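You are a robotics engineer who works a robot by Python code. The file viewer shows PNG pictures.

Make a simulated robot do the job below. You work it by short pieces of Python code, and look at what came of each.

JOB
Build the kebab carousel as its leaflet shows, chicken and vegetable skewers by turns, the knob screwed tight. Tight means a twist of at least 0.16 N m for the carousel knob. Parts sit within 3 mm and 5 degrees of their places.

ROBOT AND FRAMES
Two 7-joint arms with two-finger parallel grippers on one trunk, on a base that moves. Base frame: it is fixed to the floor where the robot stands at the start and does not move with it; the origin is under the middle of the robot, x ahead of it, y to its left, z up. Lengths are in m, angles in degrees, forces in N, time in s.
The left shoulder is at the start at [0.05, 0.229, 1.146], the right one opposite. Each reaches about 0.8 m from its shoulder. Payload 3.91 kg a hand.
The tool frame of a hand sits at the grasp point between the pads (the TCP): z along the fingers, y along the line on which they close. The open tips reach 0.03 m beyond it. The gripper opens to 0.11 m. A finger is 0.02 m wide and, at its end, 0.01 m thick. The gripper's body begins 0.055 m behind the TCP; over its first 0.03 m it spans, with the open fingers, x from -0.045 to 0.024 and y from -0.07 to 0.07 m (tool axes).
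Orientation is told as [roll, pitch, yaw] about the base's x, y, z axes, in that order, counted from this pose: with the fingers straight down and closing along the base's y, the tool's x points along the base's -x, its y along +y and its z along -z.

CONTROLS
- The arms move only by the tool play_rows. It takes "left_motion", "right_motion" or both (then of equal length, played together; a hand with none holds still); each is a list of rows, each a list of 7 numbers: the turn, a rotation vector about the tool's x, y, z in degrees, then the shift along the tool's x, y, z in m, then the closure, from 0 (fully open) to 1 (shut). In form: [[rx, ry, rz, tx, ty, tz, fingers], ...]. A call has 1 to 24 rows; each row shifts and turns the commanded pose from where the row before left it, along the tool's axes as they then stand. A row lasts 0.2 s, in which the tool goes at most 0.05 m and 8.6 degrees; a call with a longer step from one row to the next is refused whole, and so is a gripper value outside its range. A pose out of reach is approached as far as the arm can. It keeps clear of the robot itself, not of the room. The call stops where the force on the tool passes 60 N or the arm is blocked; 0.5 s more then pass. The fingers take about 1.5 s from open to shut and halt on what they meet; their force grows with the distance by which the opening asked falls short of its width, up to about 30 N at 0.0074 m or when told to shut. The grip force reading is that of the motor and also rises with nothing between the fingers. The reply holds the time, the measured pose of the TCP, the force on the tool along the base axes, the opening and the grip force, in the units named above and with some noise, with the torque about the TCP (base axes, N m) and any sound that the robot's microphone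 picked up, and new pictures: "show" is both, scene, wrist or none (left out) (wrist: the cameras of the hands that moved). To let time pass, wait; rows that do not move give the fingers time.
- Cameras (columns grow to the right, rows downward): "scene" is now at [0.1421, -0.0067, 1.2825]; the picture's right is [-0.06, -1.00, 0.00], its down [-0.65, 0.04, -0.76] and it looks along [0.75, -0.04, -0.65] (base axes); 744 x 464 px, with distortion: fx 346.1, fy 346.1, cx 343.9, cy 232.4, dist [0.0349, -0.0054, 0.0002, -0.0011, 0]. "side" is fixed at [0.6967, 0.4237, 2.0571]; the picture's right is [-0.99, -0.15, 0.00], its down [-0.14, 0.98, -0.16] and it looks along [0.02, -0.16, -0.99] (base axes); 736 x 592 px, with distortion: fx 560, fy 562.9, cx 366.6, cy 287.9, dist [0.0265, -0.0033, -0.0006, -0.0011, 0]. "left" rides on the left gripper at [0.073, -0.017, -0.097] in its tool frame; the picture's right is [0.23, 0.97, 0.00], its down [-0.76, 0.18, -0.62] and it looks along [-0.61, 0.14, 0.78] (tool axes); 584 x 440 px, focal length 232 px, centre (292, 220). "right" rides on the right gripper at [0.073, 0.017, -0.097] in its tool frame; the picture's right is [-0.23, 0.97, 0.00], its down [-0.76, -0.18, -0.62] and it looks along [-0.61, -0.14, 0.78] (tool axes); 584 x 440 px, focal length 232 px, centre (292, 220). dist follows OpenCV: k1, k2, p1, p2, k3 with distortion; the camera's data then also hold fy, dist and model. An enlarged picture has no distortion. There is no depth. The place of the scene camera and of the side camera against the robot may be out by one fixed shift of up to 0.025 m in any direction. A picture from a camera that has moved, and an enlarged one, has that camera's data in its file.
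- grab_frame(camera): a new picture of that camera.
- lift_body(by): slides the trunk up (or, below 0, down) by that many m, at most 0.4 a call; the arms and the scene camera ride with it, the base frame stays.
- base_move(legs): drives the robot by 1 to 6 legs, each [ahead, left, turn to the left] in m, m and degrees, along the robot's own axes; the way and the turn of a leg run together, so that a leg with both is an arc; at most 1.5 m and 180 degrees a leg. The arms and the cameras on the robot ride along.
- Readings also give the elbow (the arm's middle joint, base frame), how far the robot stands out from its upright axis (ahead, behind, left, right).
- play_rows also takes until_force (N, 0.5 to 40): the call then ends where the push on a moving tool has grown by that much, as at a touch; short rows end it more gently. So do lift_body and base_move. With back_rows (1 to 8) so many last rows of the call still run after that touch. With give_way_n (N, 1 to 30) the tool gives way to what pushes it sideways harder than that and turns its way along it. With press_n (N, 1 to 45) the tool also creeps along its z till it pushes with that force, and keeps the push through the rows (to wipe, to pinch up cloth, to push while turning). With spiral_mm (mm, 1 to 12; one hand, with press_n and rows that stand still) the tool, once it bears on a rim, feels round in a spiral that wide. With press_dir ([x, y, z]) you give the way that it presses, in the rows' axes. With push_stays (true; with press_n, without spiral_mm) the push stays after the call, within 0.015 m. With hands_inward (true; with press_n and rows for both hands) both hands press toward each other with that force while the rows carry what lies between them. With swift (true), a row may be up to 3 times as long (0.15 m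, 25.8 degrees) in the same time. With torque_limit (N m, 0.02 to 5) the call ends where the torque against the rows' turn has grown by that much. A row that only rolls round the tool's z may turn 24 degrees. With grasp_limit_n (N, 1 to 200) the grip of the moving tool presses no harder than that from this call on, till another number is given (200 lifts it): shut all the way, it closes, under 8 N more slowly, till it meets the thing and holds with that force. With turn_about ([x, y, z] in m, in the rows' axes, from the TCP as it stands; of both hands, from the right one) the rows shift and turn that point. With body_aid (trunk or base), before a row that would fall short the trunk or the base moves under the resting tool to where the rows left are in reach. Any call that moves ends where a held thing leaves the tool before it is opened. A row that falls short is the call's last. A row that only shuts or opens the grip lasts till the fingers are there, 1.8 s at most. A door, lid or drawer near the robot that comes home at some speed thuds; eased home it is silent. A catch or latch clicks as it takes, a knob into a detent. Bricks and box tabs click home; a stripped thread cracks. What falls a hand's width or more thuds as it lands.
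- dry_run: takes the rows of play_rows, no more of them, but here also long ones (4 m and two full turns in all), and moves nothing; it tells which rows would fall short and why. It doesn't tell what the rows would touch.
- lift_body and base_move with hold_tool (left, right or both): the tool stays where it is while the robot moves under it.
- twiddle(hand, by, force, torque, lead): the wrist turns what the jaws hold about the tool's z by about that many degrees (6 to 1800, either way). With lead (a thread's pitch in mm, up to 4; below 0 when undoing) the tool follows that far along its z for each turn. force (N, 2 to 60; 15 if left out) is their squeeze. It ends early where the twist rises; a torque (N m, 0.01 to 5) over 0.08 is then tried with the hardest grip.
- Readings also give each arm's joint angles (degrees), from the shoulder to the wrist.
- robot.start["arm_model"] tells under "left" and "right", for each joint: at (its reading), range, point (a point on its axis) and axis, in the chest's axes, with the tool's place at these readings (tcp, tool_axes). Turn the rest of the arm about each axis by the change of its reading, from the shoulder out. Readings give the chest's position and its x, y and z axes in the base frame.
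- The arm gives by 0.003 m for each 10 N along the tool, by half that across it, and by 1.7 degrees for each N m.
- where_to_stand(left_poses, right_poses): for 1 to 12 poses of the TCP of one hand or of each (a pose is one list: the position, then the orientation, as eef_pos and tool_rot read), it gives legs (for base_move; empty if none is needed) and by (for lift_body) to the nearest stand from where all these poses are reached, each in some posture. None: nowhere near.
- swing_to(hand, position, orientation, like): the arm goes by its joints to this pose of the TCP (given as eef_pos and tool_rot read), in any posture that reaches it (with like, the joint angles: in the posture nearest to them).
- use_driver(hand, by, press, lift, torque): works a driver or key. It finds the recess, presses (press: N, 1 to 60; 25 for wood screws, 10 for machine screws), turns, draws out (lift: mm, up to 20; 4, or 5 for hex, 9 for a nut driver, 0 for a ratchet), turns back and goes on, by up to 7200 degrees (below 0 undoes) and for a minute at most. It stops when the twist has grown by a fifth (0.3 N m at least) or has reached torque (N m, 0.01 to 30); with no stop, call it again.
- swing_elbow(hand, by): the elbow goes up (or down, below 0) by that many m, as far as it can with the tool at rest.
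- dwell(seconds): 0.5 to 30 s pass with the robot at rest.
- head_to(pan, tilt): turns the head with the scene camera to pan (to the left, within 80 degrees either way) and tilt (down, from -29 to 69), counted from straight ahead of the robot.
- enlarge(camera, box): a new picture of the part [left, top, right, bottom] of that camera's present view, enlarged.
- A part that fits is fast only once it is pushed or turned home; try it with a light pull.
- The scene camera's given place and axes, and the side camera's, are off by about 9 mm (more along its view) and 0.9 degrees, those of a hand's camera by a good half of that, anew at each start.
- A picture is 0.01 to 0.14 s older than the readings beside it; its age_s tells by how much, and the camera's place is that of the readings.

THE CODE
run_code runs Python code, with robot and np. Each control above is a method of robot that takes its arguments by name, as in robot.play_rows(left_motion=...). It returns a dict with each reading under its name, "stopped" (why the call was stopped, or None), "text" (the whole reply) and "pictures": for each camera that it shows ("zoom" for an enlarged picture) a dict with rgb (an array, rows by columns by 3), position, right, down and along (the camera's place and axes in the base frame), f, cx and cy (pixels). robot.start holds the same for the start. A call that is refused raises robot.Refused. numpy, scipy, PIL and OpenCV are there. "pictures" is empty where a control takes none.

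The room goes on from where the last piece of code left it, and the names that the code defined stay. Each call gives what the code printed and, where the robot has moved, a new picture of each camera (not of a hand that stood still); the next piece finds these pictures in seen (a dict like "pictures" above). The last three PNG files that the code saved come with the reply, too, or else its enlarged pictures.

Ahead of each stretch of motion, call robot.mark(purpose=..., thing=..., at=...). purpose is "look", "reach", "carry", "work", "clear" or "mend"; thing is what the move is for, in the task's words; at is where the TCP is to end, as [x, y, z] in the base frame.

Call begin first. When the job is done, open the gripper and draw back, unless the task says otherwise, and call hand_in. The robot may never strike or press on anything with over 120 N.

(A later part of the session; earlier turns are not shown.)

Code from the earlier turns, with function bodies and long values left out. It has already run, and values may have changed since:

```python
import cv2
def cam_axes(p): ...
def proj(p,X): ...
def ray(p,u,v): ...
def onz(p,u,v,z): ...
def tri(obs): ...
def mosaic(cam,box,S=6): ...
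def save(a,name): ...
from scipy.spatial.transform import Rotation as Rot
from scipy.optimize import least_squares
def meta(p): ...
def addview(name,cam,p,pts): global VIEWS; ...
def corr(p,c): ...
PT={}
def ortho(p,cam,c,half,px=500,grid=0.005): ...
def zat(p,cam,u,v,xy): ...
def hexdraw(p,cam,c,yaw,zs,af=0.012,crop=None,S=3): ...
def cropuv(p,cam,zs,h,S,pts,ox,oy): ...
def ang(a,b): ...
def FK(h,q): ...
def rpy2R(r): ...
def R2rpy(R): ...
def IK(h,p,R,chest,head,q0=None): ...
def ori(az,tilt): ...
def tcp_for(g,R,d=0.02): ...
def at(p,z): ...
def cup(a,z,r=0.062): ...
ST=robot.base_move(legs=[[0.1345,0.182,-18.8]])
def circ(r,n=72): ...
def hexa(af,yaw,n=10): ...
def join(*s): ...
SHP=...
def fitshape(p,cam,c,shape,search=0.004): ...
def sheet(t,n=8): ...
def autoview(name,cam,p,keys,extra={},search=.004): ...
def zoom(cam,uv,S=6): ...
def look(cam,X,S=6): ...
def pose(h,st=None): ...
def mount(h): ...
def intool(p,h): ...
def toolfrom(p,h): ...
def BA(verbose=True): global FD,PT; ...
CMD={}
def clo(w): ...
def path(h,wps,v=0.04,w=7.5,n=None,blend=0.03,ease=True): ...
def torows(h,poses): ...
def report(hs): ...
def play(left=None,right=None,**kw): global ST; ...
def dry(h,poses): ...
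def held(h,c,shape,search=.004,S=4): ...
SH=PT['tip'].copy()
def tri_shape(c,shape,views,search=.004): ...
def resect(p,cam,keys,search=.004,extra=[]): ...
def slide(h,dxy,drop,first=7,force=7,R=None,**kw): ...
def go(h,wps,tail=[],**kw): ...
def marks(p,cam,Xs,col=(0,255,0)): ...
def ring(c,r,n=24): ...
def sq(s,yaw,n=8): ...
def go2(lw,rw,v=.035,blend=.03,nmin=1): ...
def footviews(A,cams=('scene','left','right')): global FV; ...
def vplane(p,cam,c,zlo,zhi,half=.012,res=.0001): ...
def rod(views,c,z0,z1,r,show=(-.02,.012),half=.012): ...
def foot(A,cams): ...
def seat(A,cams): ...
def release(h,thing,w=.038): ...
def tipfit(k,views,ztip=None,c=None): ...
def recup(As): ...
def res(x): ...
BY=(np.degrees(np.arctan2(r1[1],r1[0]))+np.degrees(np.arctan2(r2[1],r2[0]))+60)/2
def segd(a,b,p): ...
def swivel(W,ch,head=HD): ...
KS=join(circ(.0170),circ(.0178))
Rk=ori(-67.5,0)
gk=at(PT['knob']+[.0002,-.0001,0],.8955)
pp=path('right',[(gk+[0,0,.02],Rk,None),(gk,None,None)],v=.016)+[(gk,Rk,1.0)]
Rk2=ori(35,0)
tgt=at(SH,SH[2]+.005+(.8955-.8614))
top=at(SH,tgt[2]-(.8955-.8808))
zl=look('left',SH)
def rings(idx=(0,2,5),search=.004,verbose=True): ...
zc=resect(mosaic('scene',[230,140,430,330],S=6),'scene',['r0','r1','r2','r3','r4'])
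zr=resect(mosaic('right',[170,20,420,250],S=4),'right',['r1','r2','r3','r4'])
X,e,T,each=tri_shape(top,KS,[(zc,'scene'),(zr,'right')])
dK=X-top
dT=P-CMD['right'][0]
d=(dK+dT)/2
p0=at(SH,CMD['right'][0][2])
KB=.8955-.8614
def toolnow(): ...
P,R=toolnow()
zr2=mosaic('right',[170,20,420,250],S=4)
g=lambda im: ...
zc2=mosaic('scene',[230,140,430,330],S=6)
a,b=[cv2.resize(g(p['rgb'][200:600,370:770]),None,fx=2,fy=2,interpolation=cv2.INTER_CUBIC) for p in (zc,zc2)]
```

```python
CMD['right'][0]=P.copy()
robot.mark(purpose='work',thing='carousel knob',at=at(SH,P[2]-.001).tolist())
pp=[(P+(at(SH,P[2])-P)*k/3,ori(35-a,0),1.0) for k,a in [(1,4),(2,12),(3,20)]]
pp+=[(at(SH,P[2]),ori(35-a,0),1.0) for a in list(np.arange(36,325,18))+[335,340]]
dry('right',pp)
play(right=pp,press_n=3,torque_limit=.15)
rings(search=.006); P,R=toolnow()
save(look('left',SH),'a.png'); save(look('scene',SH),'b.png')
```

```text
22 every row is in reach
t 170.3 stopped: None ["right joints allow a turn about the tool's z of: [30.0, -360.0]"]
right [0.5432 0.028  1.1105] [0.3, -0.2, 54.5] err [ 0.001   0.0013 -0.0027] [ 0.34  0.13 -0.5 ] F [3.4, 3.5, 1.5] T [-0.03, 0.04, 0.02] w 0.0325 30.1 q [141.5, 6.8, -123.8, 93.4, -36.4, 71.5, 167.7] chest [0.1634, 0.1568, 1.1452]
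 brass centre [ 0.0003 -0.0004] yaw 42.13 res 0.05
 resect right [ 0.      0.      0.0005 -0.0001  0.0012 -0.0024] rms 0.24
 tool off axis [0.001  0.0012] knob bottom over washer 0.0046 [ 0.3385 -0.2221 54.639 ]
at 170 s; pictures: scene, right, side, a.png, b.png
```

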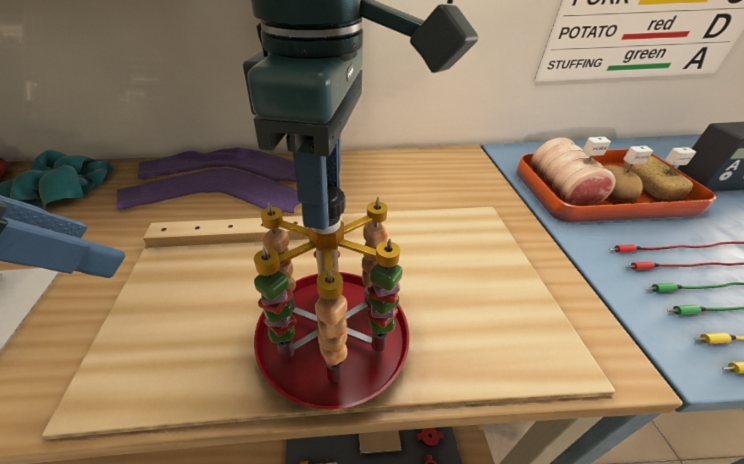

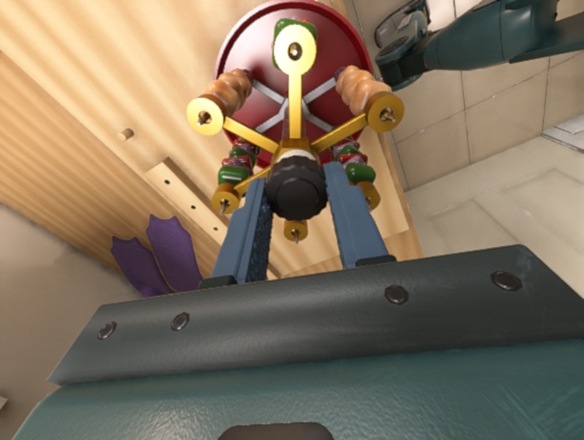

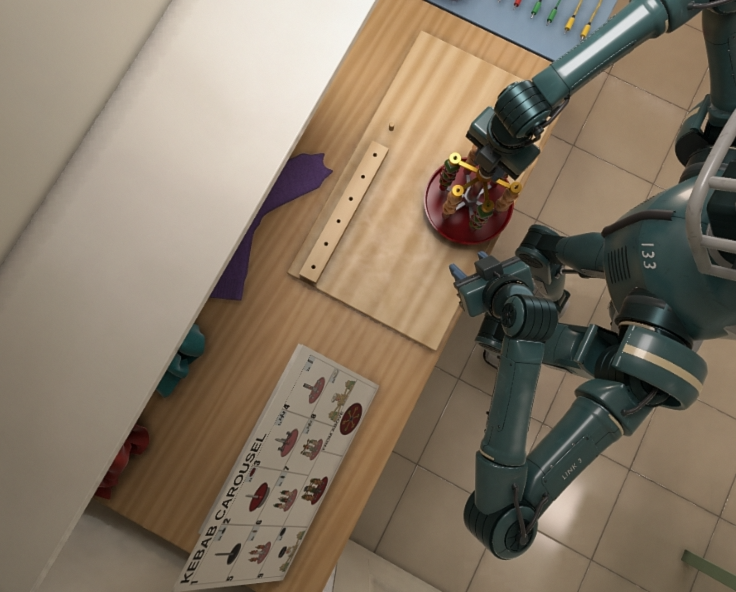

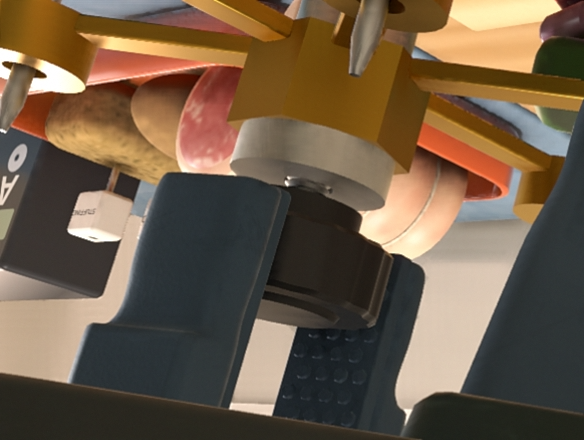

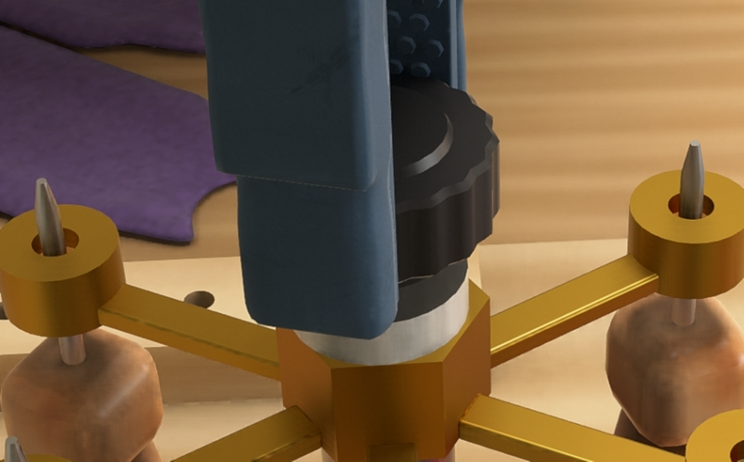

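```python
def rollrows(total,g,step=22):
    n=int(np.ceil(abs(total)/step+1.2)); w=np.ones(n); w[0]=.5; w[-1]=.3
    return [[0,0,float(a),0,0,0,g] for a in w/w.sum()*total]
def roll(total,g,step=22,**kw):
    global ST
    ST=robot.play_rows(right_motion=rollrows(total,g,step),**kw)
    CMD['right'][1]=CMD['right'][1]@Rot.from_euler('z',total,degrees=True).as_matrix(); CMD['right'][2]=g; report(['right'])
def unwind(by):
    global ST
    g=clo(.046); ST=robot.play_rows(right_motion=[[0,0,0,0,0,0,g]]+rollrows(-by,g,23))
    CMD['right'][1]=CMD['right'][1]@Rot.from_euler('z',-by,degrees=True).as_matrix(); CMD['right'][2]=g; report(['right'])
CMD['right'][0]=at(SH,P[2])
robot.mark(purpose='work',thing='carousel knob',at=at(SH,P[2]-.001).tolist())
unwind(330)
P,R=toolnow()
```

```text
t 175.2 stopped: None ["right joints allow a turn about the tool's z of: [360.0, -30.0]"]
right [0.5425 0.0257 1.1099] [0.3, -0.1, 25.2] err [ 0.0003 -0.001  -0.0022] [0.31 0.04 0.2 ] F [-0.6, 0.5, -1.3] T [-0.01, 0.0, 0.0] w 0.0466 0.1 q [106.9, 14.9, -81.7, 93.8, -72.4, 100.9, -142.2] chest [0.1626, 0.1581, 1.1462]
 resect right [-0.0004 -0.0002 -0.0002 -0.0001 -0.0008  0.0007] rms 0.15
 tool off axis [ 0.0004 -0.0003] knob bottom over washer 0.0035 [ 0.2203 -0.0851 25.2604]
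at 175 s; pictures: scene, right, side, 769_zoom.png, 770_zoom.png, 771_zoom.png
```

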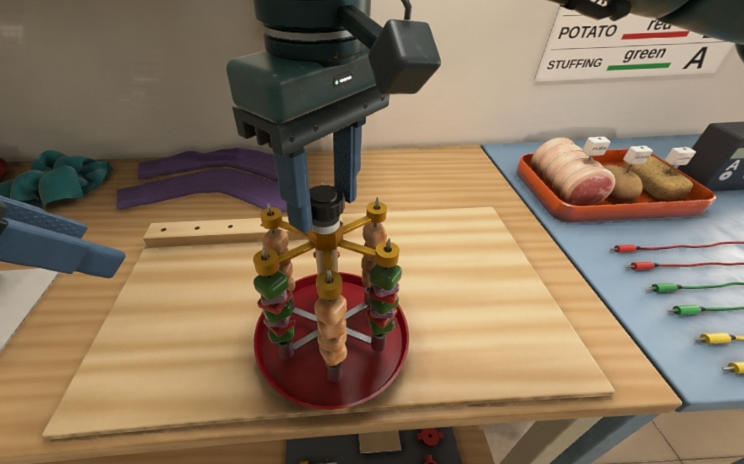

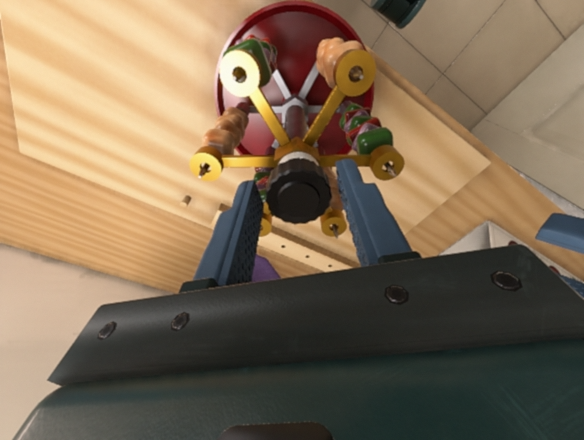

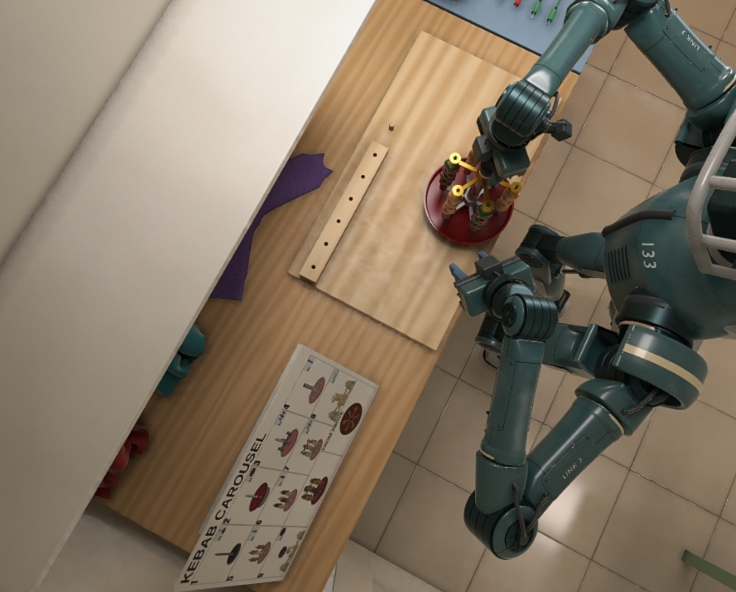

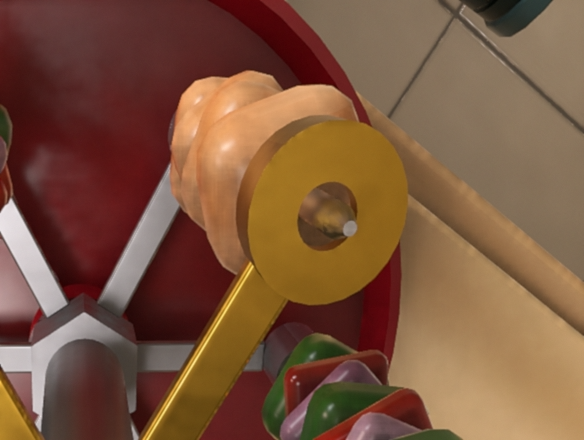

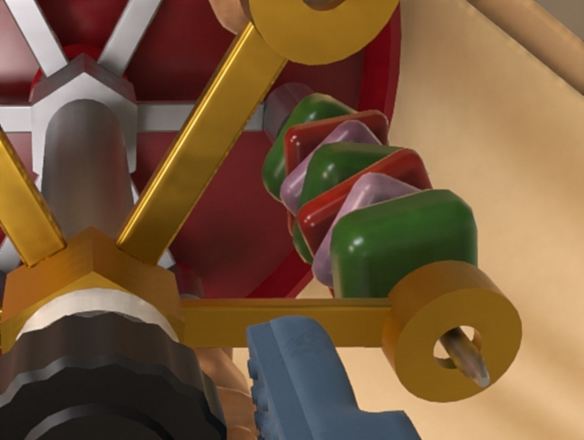

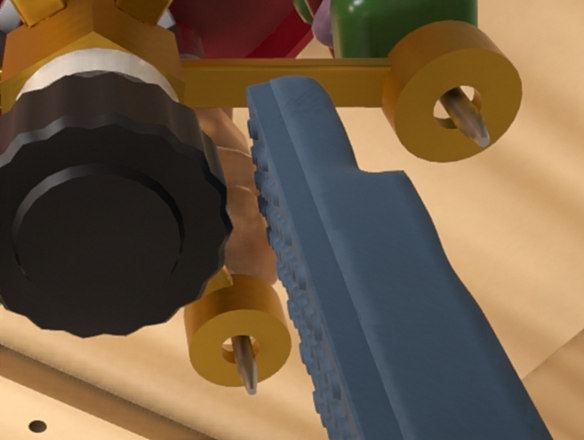

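```python
def shut():
    global ST
    ST=robot.play_rows(right_motion=[[0,0,0,0,0,0,1.0]]); CMD['right'][2]=1.0; print('shut',ST['right_grip_width'],ST['right_force'])
def unwind(by):
    global ST
    g=clo(.046); ST=robot.play_rows(right_motion=[[0,0,0,0,0,0,g],[0,0,-8,0,0,-.0009,g]]+rollrows(-by+8,g,23))
    CMD['right'][1]=CMD['right'][1]@Rot.from_euler('z',-by,degrees=True).as_matrix(); CMD['right'][2]=g; report(['right'])
T=[]
for k in range(3):
    robot.mark(purpose='work',thing='carousel knob',at=at(SH,P[2]-.001).tolist())
    if k: unwind(300)
    shut(); roll(300,1.0,20,press_n=3,torque_limit=.13)
    P,R=toolnow(); T.append(look('left',SH)['rgb'])
    if ST['stopped']: break
rings(search=.006); save(np.hstack(T),'a.png')
```

```text
shut 0.0349 [-0.2, 0.7, 0.7]
t 179.8 stopped: None ["right joints allow a turn about the tool's z of: [60.0, -330.0]"]
right [0.5425 0.0262 1.11  ] [0.2, -0.2, 84.8] err [ 0.0003 -0.0005 -0.0021] [ 0.22  0.18 -0.2 ] F [-0.3, 1.9, 2.3] T [-0.01, -0.03, 0.07] w 0.0349 29.6 q [134.4, 10.8, -115.2, 93.8, -45.9, 76.6, 144.0] chest [0.1623, 0.1586, 1.1461]
 resect right [ 0.0001 -0.0002  0.0003 -0.0002  0.001  -0.0023] rms 0.28
 tool off axis [-0.      0.0002] knob bottom over washer 0.0024 [ 0.1236 -0.1699 84.8691]
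t 183.6 stopped: None ["right joints allow a turn about the tool's z of: [360.0, -30.0]"]
right [0.5424 0.0255 1.1093] [0.3, -0.1, 24.8] err [ 0.0002 -0.0012 -0.0028] [ 0.31  0.04 -0.2 ] F [-0.7, -0.6, 0.8] T [-0.05, 0.02, -0.03] w 0.0456 0.0 q [105.6, 14.9, -80.5, 94.1, -73.4, 101.8, -141.5] chest [0.1625, 0.1581, 1.146]
shut 0.0325 [0.1, 1.7, 1.0]
t 187.9 stopped: None ["right joints allow a turn about the tool's z of: [60.0, -330.0]"]
right [0.5421 0.0268 1.1071] [0.0, 0.0, 84.6] err [-0.0001  0.0001 -0.005 ] [ 0.   0.  -0.4] F [-0.4, 0.8, 3.5] T [0.02, 0.0, 0.0] w 0.0327 29.5 q [132.3, 11.6, -112.7, 94.0, -48.6, 78.2, 145.9] chest [0.1624, 0.1582, 1.146]
 resect right [-0.001  -0.0004 -0.0003 -0.0001  0.0002 -0.0015] rms 0.22
 tool off axis [-0.0002 -0.0005] knob bottom over washer 0.0006 [ 0.0572  0.1665 84.6708]
t 191.8 stopped: None ["right joints allow a turn about the tool's z of: [360.0, -30.0]"]
right [0.5419 0.0257 1.1072] [0.0, -0.3, 24.9] err [-0.0003 -0.001  -0.0049] [ 0.13 -0.27 -0.1 ] F [0.0, -0.2, 0.1] T [-0.04, 0.02, 0.0] w 0.0467 0.1 q [104.9, 14.8, -79.8, 94.5, -74.5, 102.2, -141.0] chest [0.1625, 0.1581, 1.1461]
shut 0.0345 [-1.2, 0.2, 0.2]
t 196.9 stopped: stopped in row 17 (right hand): the torque grew by the amount asked; the commanded pose is now the measured one ["right joints allow a turn about the tool's z of: [60.0, -330.0]", 'stopped in row 17 (right hand): the torque grew by the amount asked; the commanded pose is now the measured one']
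right [0.5423 0.0252 1.1057] [0.1, -0.1, 84.9] err [ 0.0001 -0.0015 -0.0064] [ 0.11  0.09 -0.1 ] F [-2.7, 0.5, 0.4] T [-0.02, -0.02, 0.09] w 0.0345 30.0 q [130.5, 12.3, -110.8, 94.1, -50.4, 79.2, 146.9] chest [0.1622, 0.1583, 1.146]
 resect right [ 0.0003 -0.0003  0.0004 -0.0001  0.0002 -0.0003] rms 0.13
 tool off axis [-0.0001 -0.0002] knob bottom over washer -0.0011 [ 0.0587 -0.2693 84.8335]
 brass centre [ 0.0004 -0.0003] yaw 42.09 res 0.04
at 197 s; pictures: scene, right, side, a.png
```

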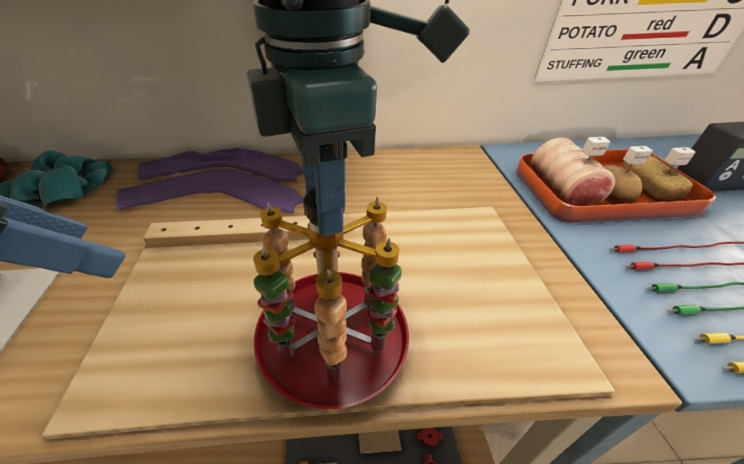

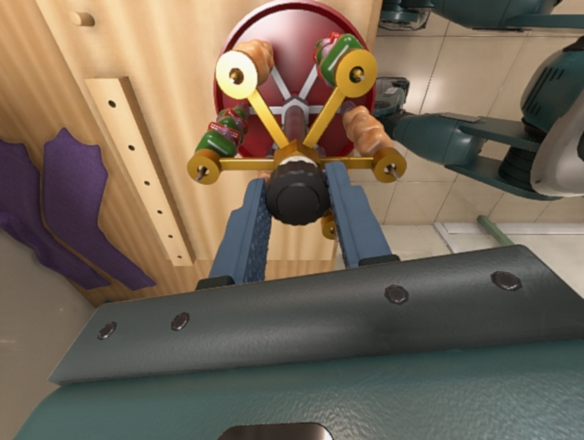

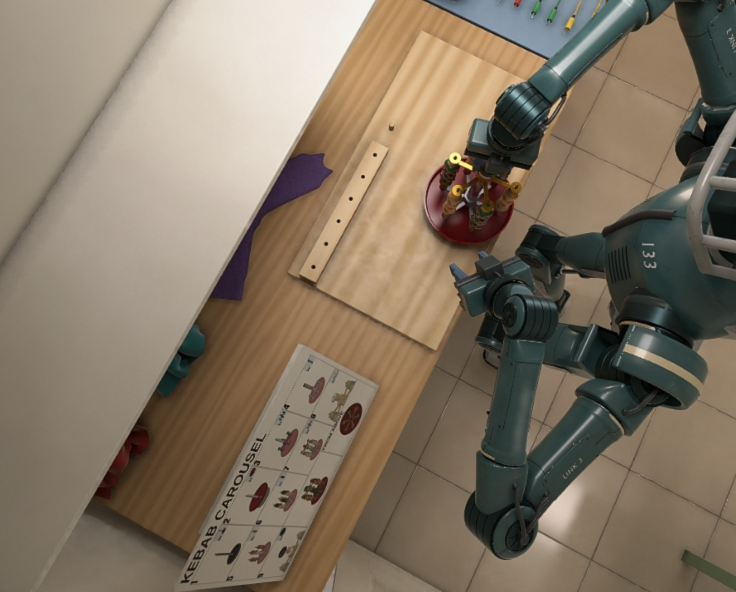

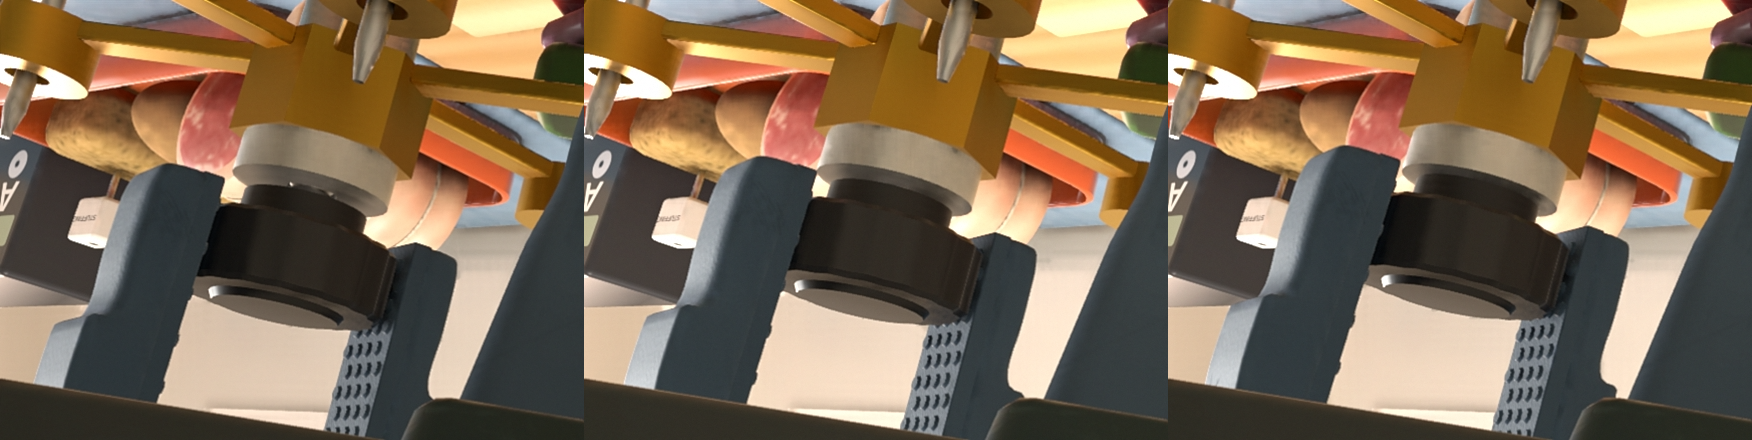

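```python
def gapview():
    zl=look('left',SH); im,s,z,n=vplane(zl,'left',SH,1.055,1.105,.03,.00006); im=g(im)
    for zz in np.arange(1.056,1.105,.002):
        r=int((1.105-zz)/.00006); im[r,::6]=(0,255,255)
    return im
save(gapview(),'a.png')
def knobview(): return cv2.resize(g(zoom('right',(297,190))['rgb']),None,fx=1,fy=1)
KV=[knobview()]; save(KV[0],'b.png')
```

```text
at 197 s; pictures: a.png, b.png
```

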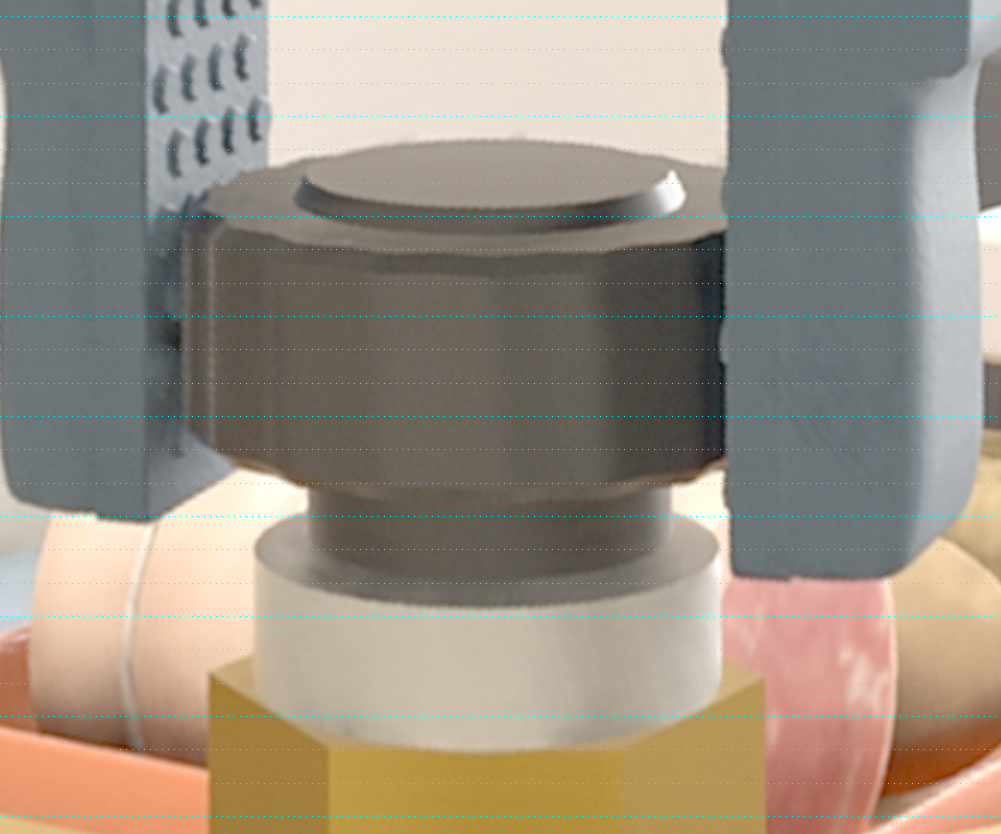

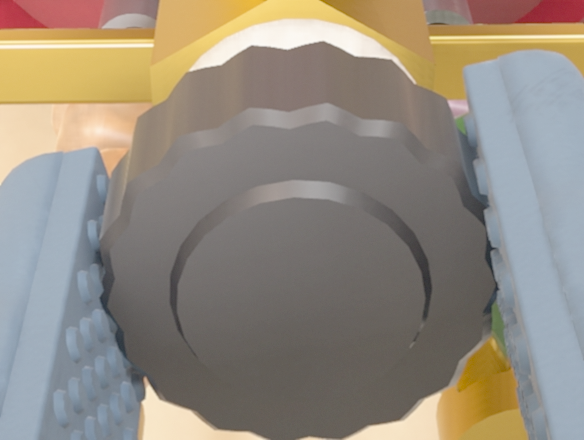

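```python
robot.mark(purpose='work',thing='carousel knob',at=at(SH,P[2]).tolist())
roll(30,1.0,4,torque_limit=.18)
KV.append(knobview()); save(np.hstack(KV),'b.png'); rings(search=.006)
```

```text
t 199.3 stopped: stopped in row 7 (right hand): the torque grew by the amount asked; the commanded pose is now the measured one ["right joints allow a turn about the tool's z of: [40.0, -350.0]", 'stopped in row 7 (right hand): the torque grew by the amount asked; the commanded pose is now the measured one']
right [0.5424 0.0252 1.1057] [0.0, -0.1, 65.6] err [ 0.0002 -0.0015 -0.0064] [ 0.09 -0.05 10.6 ] F [-0.2, -0.3, -0.6] T [0.0, 0.02, 0.0] w 0.0345 30.3 q [133.1, 11.3, -113.9, 94.3, -47.6, 76.9, 164.2] chest [0.1626, 0.1582, 1.1461]
 brass centre [ 0.0004 -0.0003] yaw 42.05 res 0.04
at 199 s; pictures: scene, right, side, b.png
```

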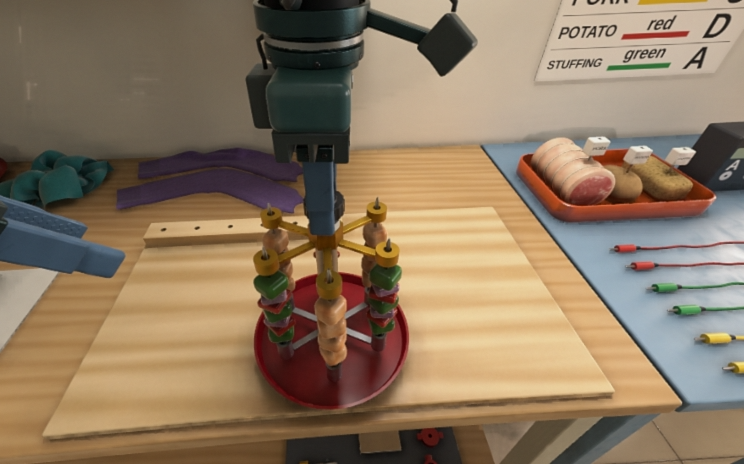

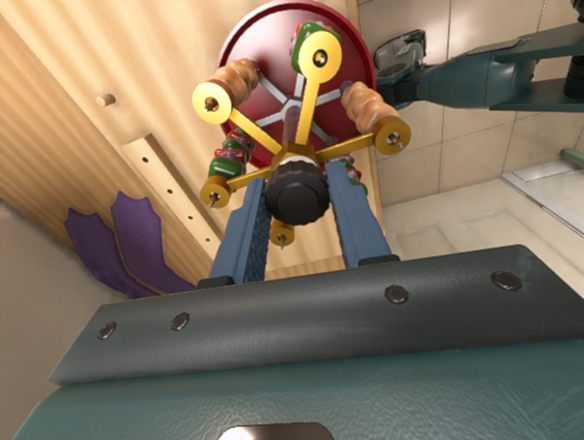

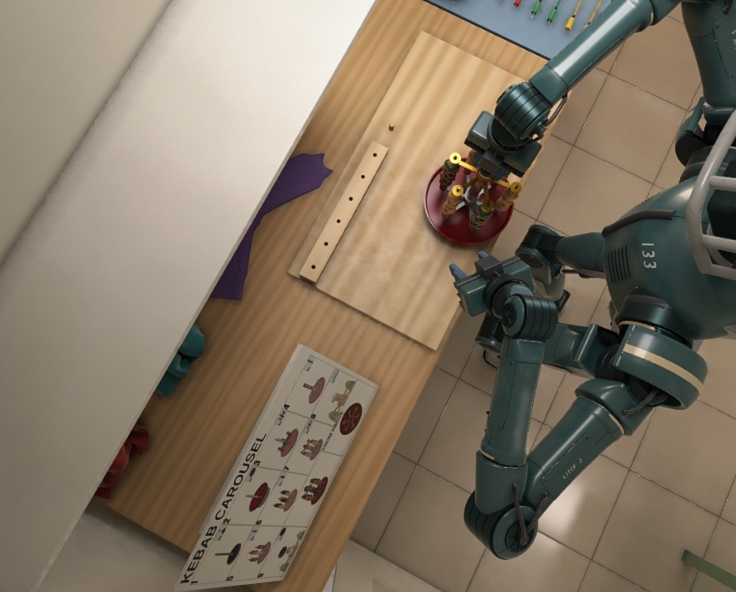

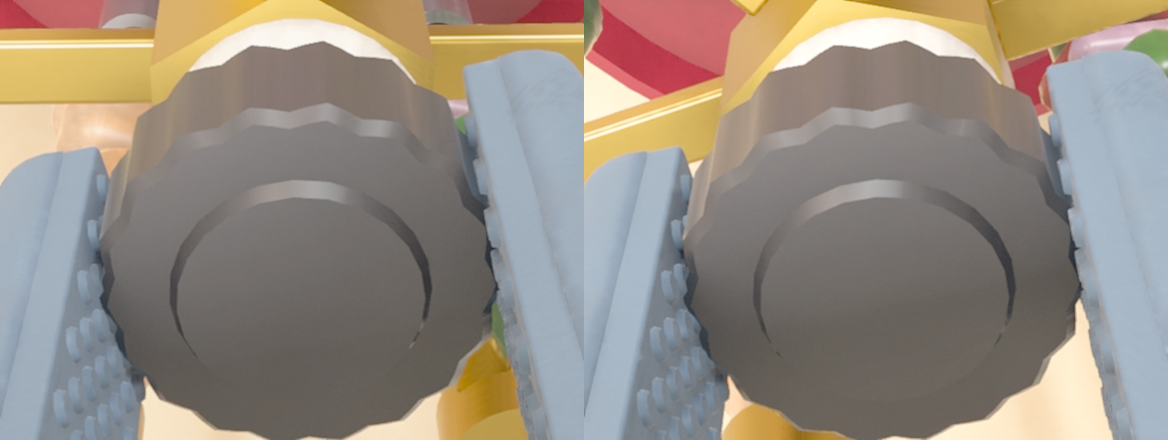

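```python
CMD['right'][:2]=pose('right'); y0=ST['right_tool_rot'][2]
robot.mark(purpose='work',thing='carousel knob',at=at(SH,P[2]).tolist())
roll(18,1.0,1.5,torque_limit=.22)
print('turned',y0-ST['right_tool_rot'][2]); print(ST['text'])
KV.append(knobview()); save(np.hstack(KV),'b.png'); rings(search=.006); save(gapview(),'a.png')
```

```text
t 200.2 stopped: stopped in row 3 (right hand): the torque grew by the amount asked; the commanded pose is now the measured one ["right joints allow a turn about the tool's z of: [40.0, -350.0]", 'stopped in row 3 (right hand): the torque grew by the amount asked; the commanded pose is now the measured one']
right [0.5424 0.0253 1.1057] [0.1, -0.2, 65.2] err [0.     0.0001 0.    ] [ 0.13 -0.   17.6 ] F [1.2, -0.1, 0.5] T [-0.02, -0.04, -0.1] w 0.0345 30.1 q [133.2, 11.3, -114.0, 94.3, -47.6, 76.8, 164.6] chest [0.1626, 0.1582, 1.1461]
turned 0.3999999999999915
t: 200.2
left_eef_pos: [0.5503, 0.2194, 1.1105]
left_tool_rot: [0.2, -35.1, -57.9]
left_force: [0.6, -0.4, 0.1]
left_ft_torque: [-0.01, 0.03, -0.02]
left_grip_width: 0.044
left_finger_force: 0.1
left_joint angles: [103.8, 72.9, -72.8, 140.5, -82.2, 75.8, -147.3]
left_elbow: [0.4812, 0.5976, 1.1761]
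right_eef_pos: [0.5424, 0.0253, 1.1057]
right_tool_rot: [0.1, -0.2, 65.2]
right_force: [1.2, -0.1, 0.5]
right_ft_torque: [-0.02, -0.04, -0.1]
right_grip_width: 0.0345
right_finger_force: 30.1
right_joint angles: [133.2, 11.3, -114.0, 94.3, -47.6, 76.8, 164.6]
right_elbow: [0.3413, -0.1923, 1.3517]
right joints allow a turn about the tool's z of: [40.0, -350.0]
trunk travel left (down, up): [-0.365, 0.138]
robot x, y, heading: [0.1625, 0.1579, -19.0]
stands out: [0.459, 0.295, 0.581, 0.334]
chest position: [0.1626, 0.1582, 1.1461]
chest axes: [[0.9465, -0.3226, 0.0], [0.3226, 0.9465, -0.0001], [0.0, 0.0001, 1.0]]
head pan, tilt: [-3.4, 40.9]
stopped in row 3 (right hand): the torque grew by the amount asked; the commanded pose is now the measured one
 brass centre [ 0.0004 -0.0003] yaw 42.05 res 0.04
at 200 s; pictures: scene, side, b.png, a.png
```

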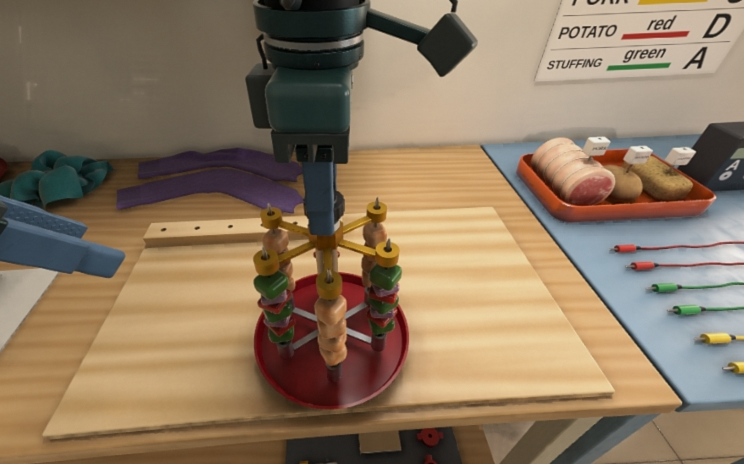

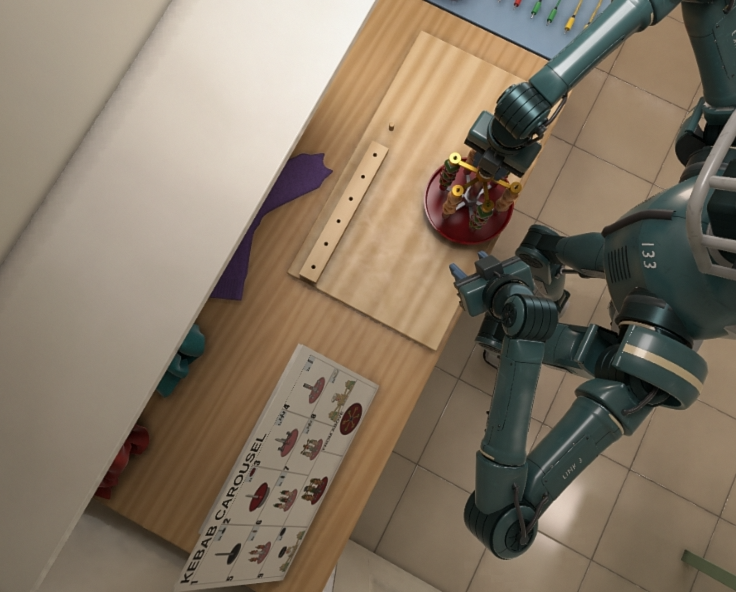

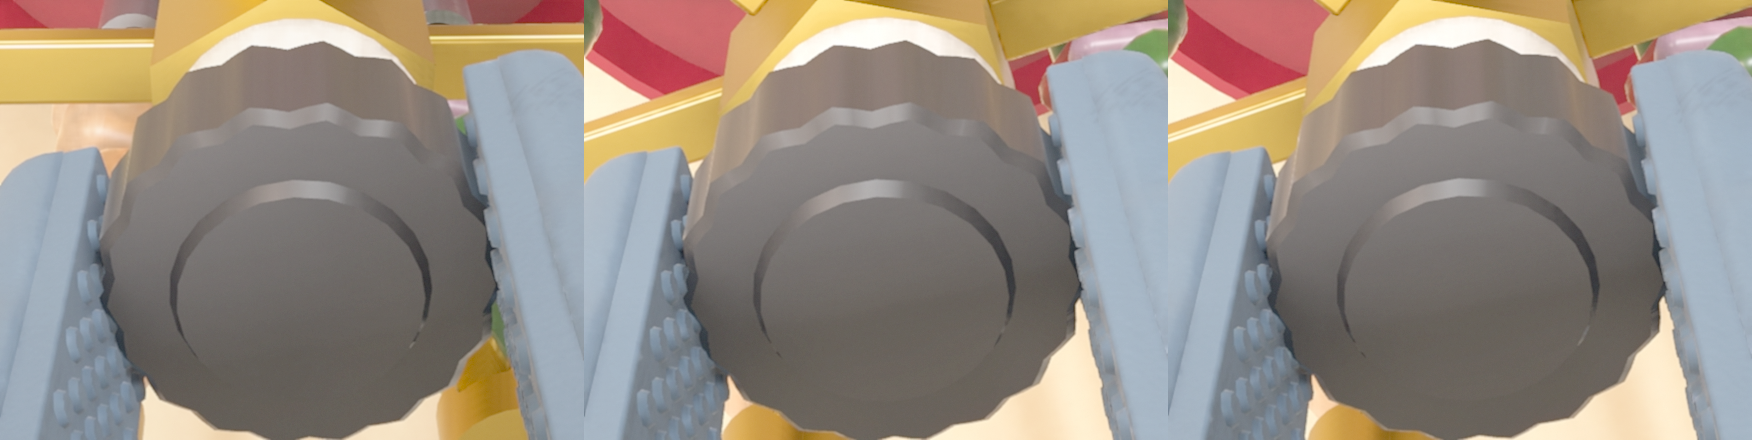

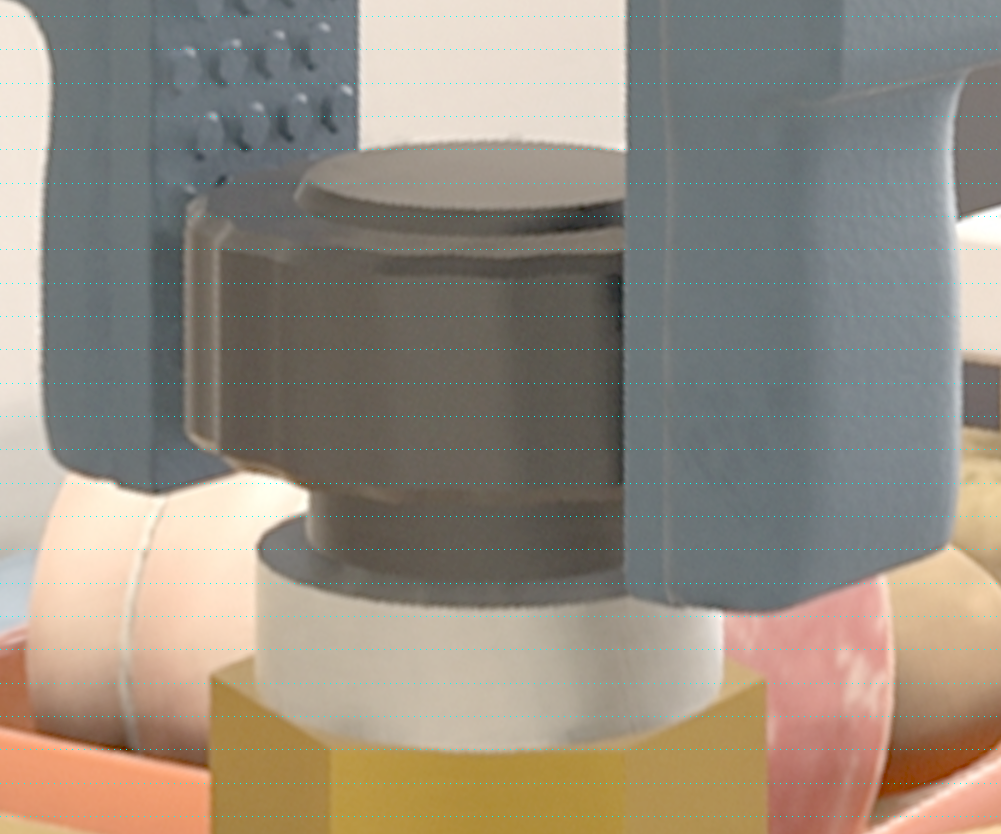

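```python
CMD['right'][:2]=pose('right'); p0=CMD['right'][0]
robot.mark(purpose='clear',thing='carousel knob',at=[.50,-.16,1.15])
play(right=[(p0,CMD['right'][1],clo(.056))]); assert ST['right_grip_width']>.048
go('right',[(p0+[0,0,.05],None,None),([.50,-.16,1.15],ori(85,0),clo(.08))],v=.035,blend=.025)
zs=mosaic('side',[400,110,560,260]); zc=mosaic('scene',[225,165,440,420],S=5); zl=mosaic('left',[90,0,300,240],S=5)
save(zs,'a.png'); save(zc,'b.png'); save(zl['rgb'][::-1,::-1].copy(),'c.png')
rings(idx=(0,1,2,3,4,5))
zc=resect(zc,'scene',['r0','r1','r2','r3','r4'])
X,e,T,each=tri_shape(at(SH,1.094),KS,[(zs,'side'),(zc,'scene')]); print('knob',X-at(SH,0),e)
```

```text
t 200.9 stopped: None ['left_mean force: [0.21, 0.34, 0.16]', 'right_mean force: [0.43, -0.05, -0.05]', "right joints allow a turn about the tool's z of: [40.0, -350.0]"]
right [0.5424 0.0253 1.1057] [0.2, -0.1, 65.7] err [0. 0. 0.] [-0.05  0.13  0.5 ] F [-0.5, -0.2, -0.2] T [0.0, 0.0, 0.0] w 0.0562 0.2 q [133.1, 11.3, -113.9, 94.3, -47.6, 76.9, 164.3] chest [0.1625, 0.1581, 1.1461]
t 203.1 stopped: None ["right joints allow a turn about the tool's z of: [60.0, -310.0]"]
right [ 0.501  -0.1591  1.148 ] [0.0, -0.1, 85.3] err [ 0.001   0.0009 -0.002 ] [ 0.1  -0.01  0.3 ] F [-0.2, -0.8, 0.2] T [-0.02, 0.0, 0.04] w 0.0784 0.0 q [135.7, 41.2, -114.1, 100.6, -56.2, 92.4, 128.7] chest [0.1625, 0.1581, 1.1461]
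 brass centre [ 0.0003 -0.0003] yaw 42.07 res 0.06
 resect scene [ 0.0001  0.0002 -0.0003  0.0005  0.0001  0.0001] rms 0.11
knob [-0.     -0.0002  1.0939] [0.0002, 0.0002]
at 203 s; pictures: scene, right, side, a.png, b.png, c.png
```

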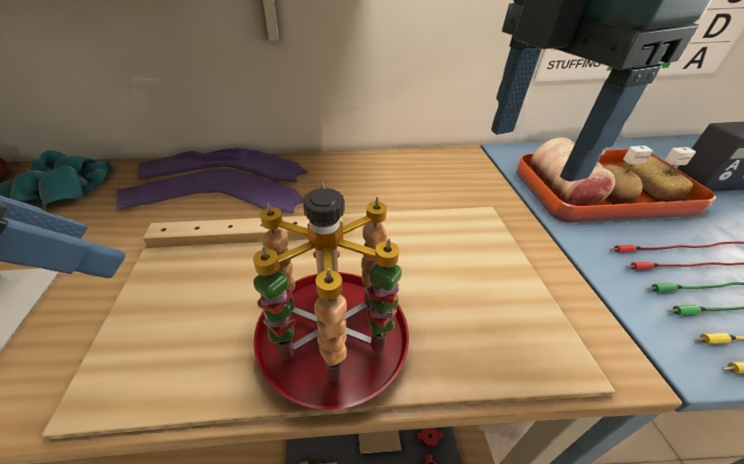

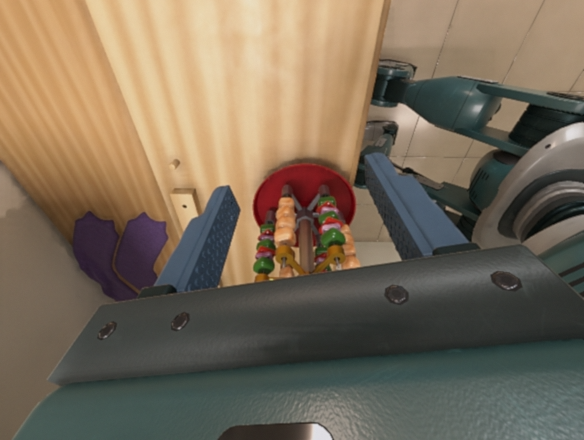

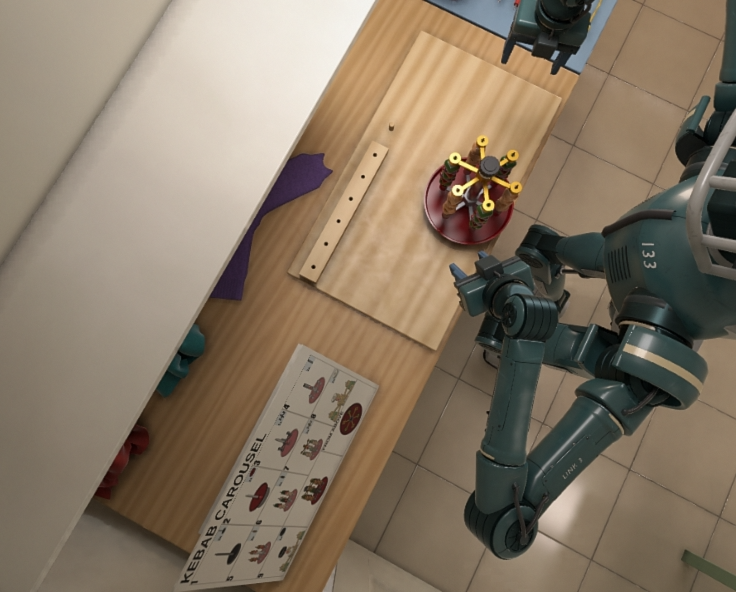

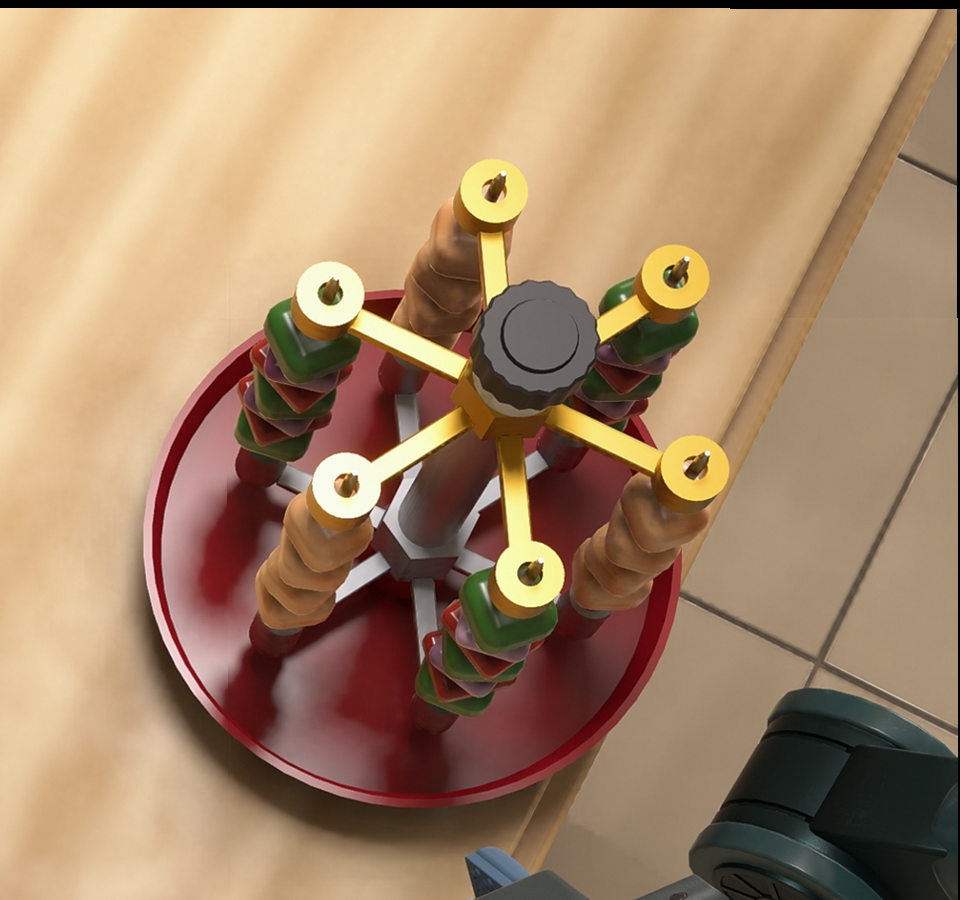

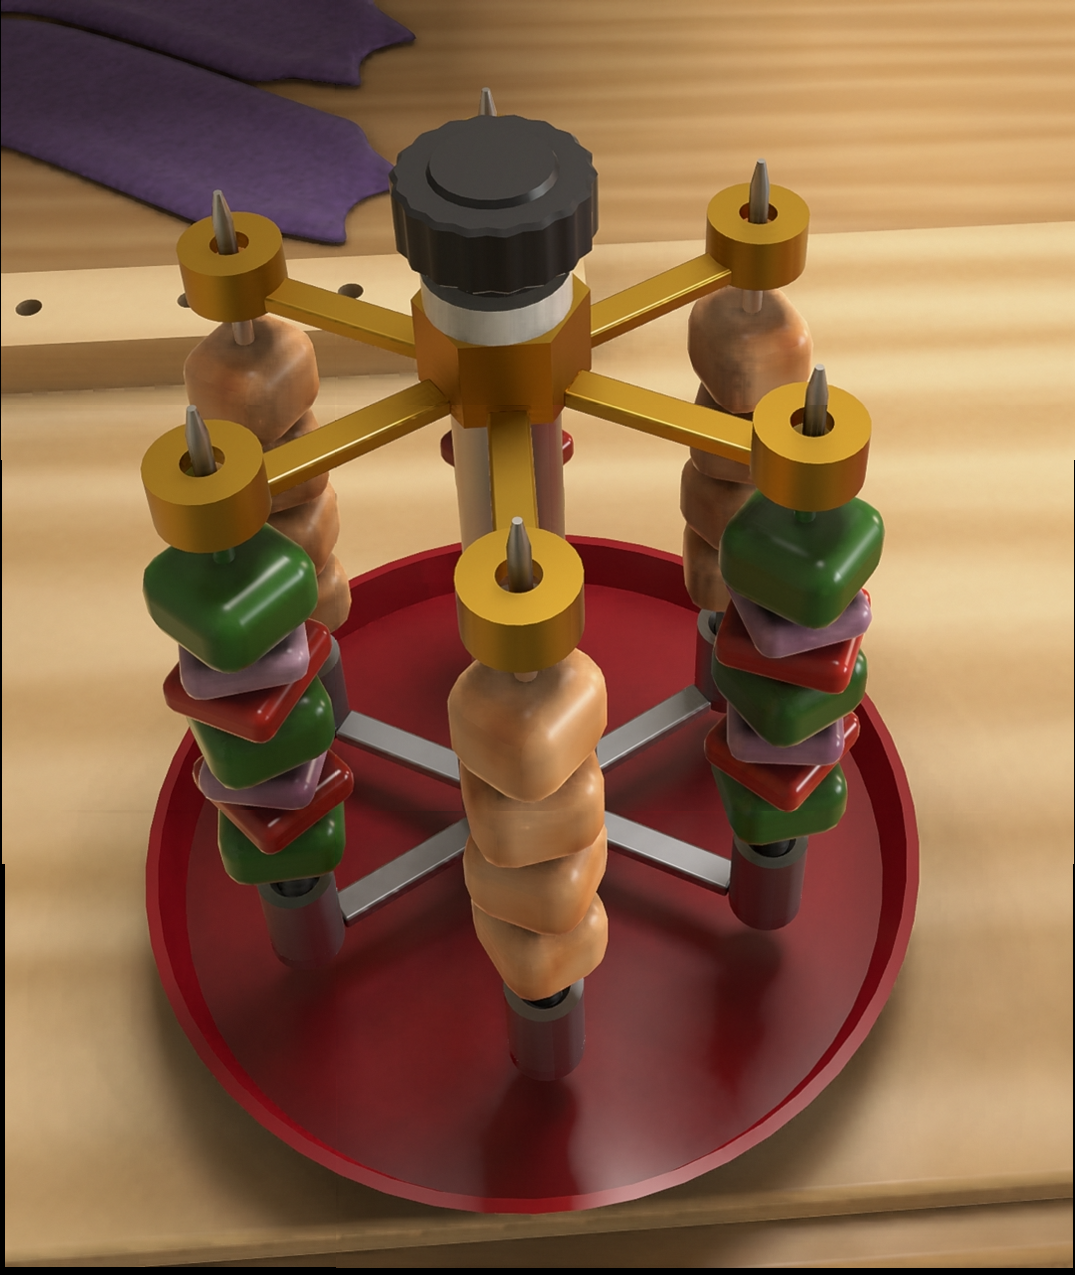

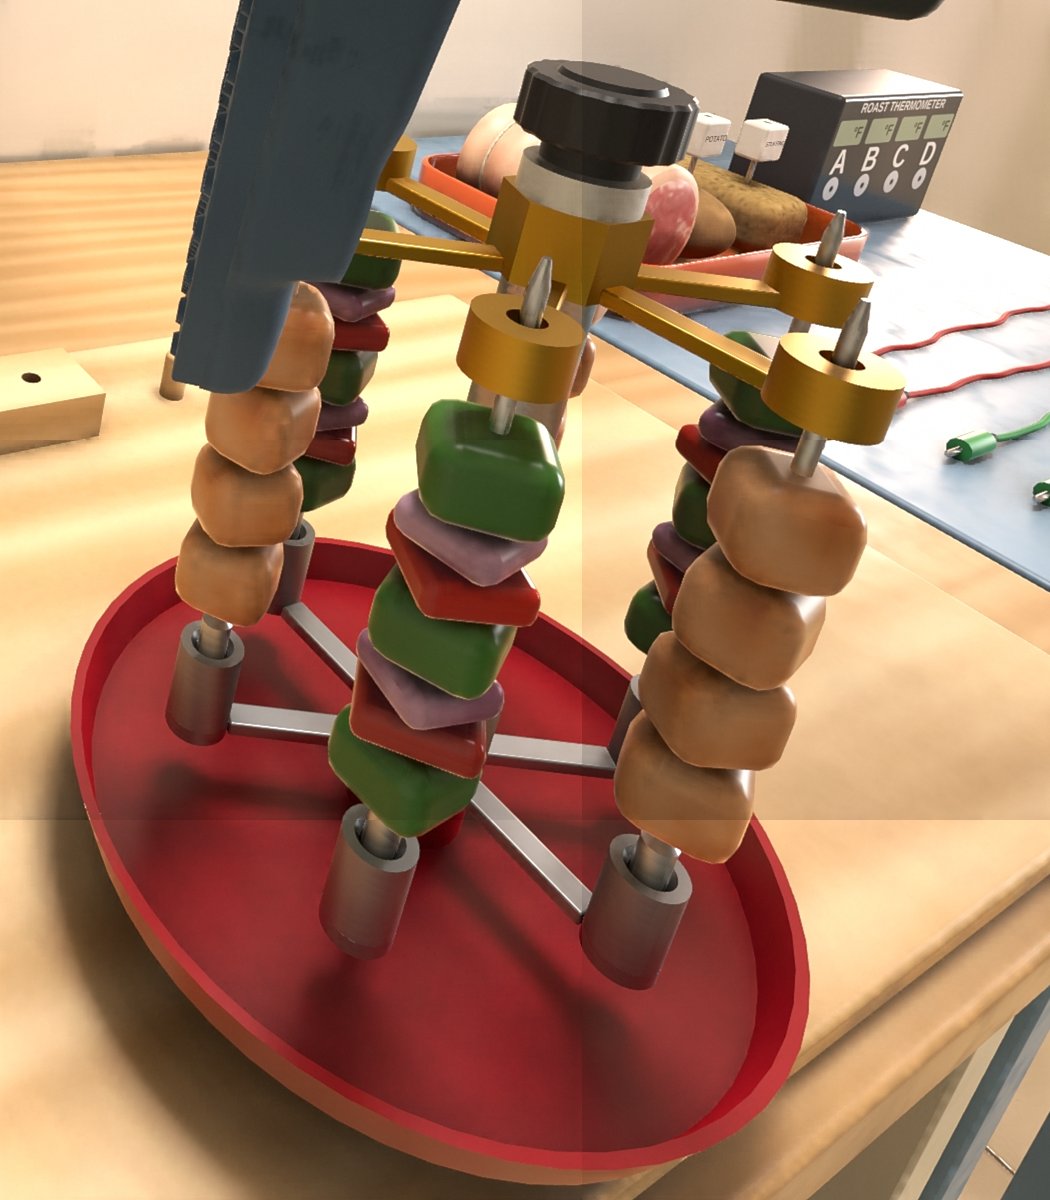

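Request:
hand_in()

```text
Handed in.
```

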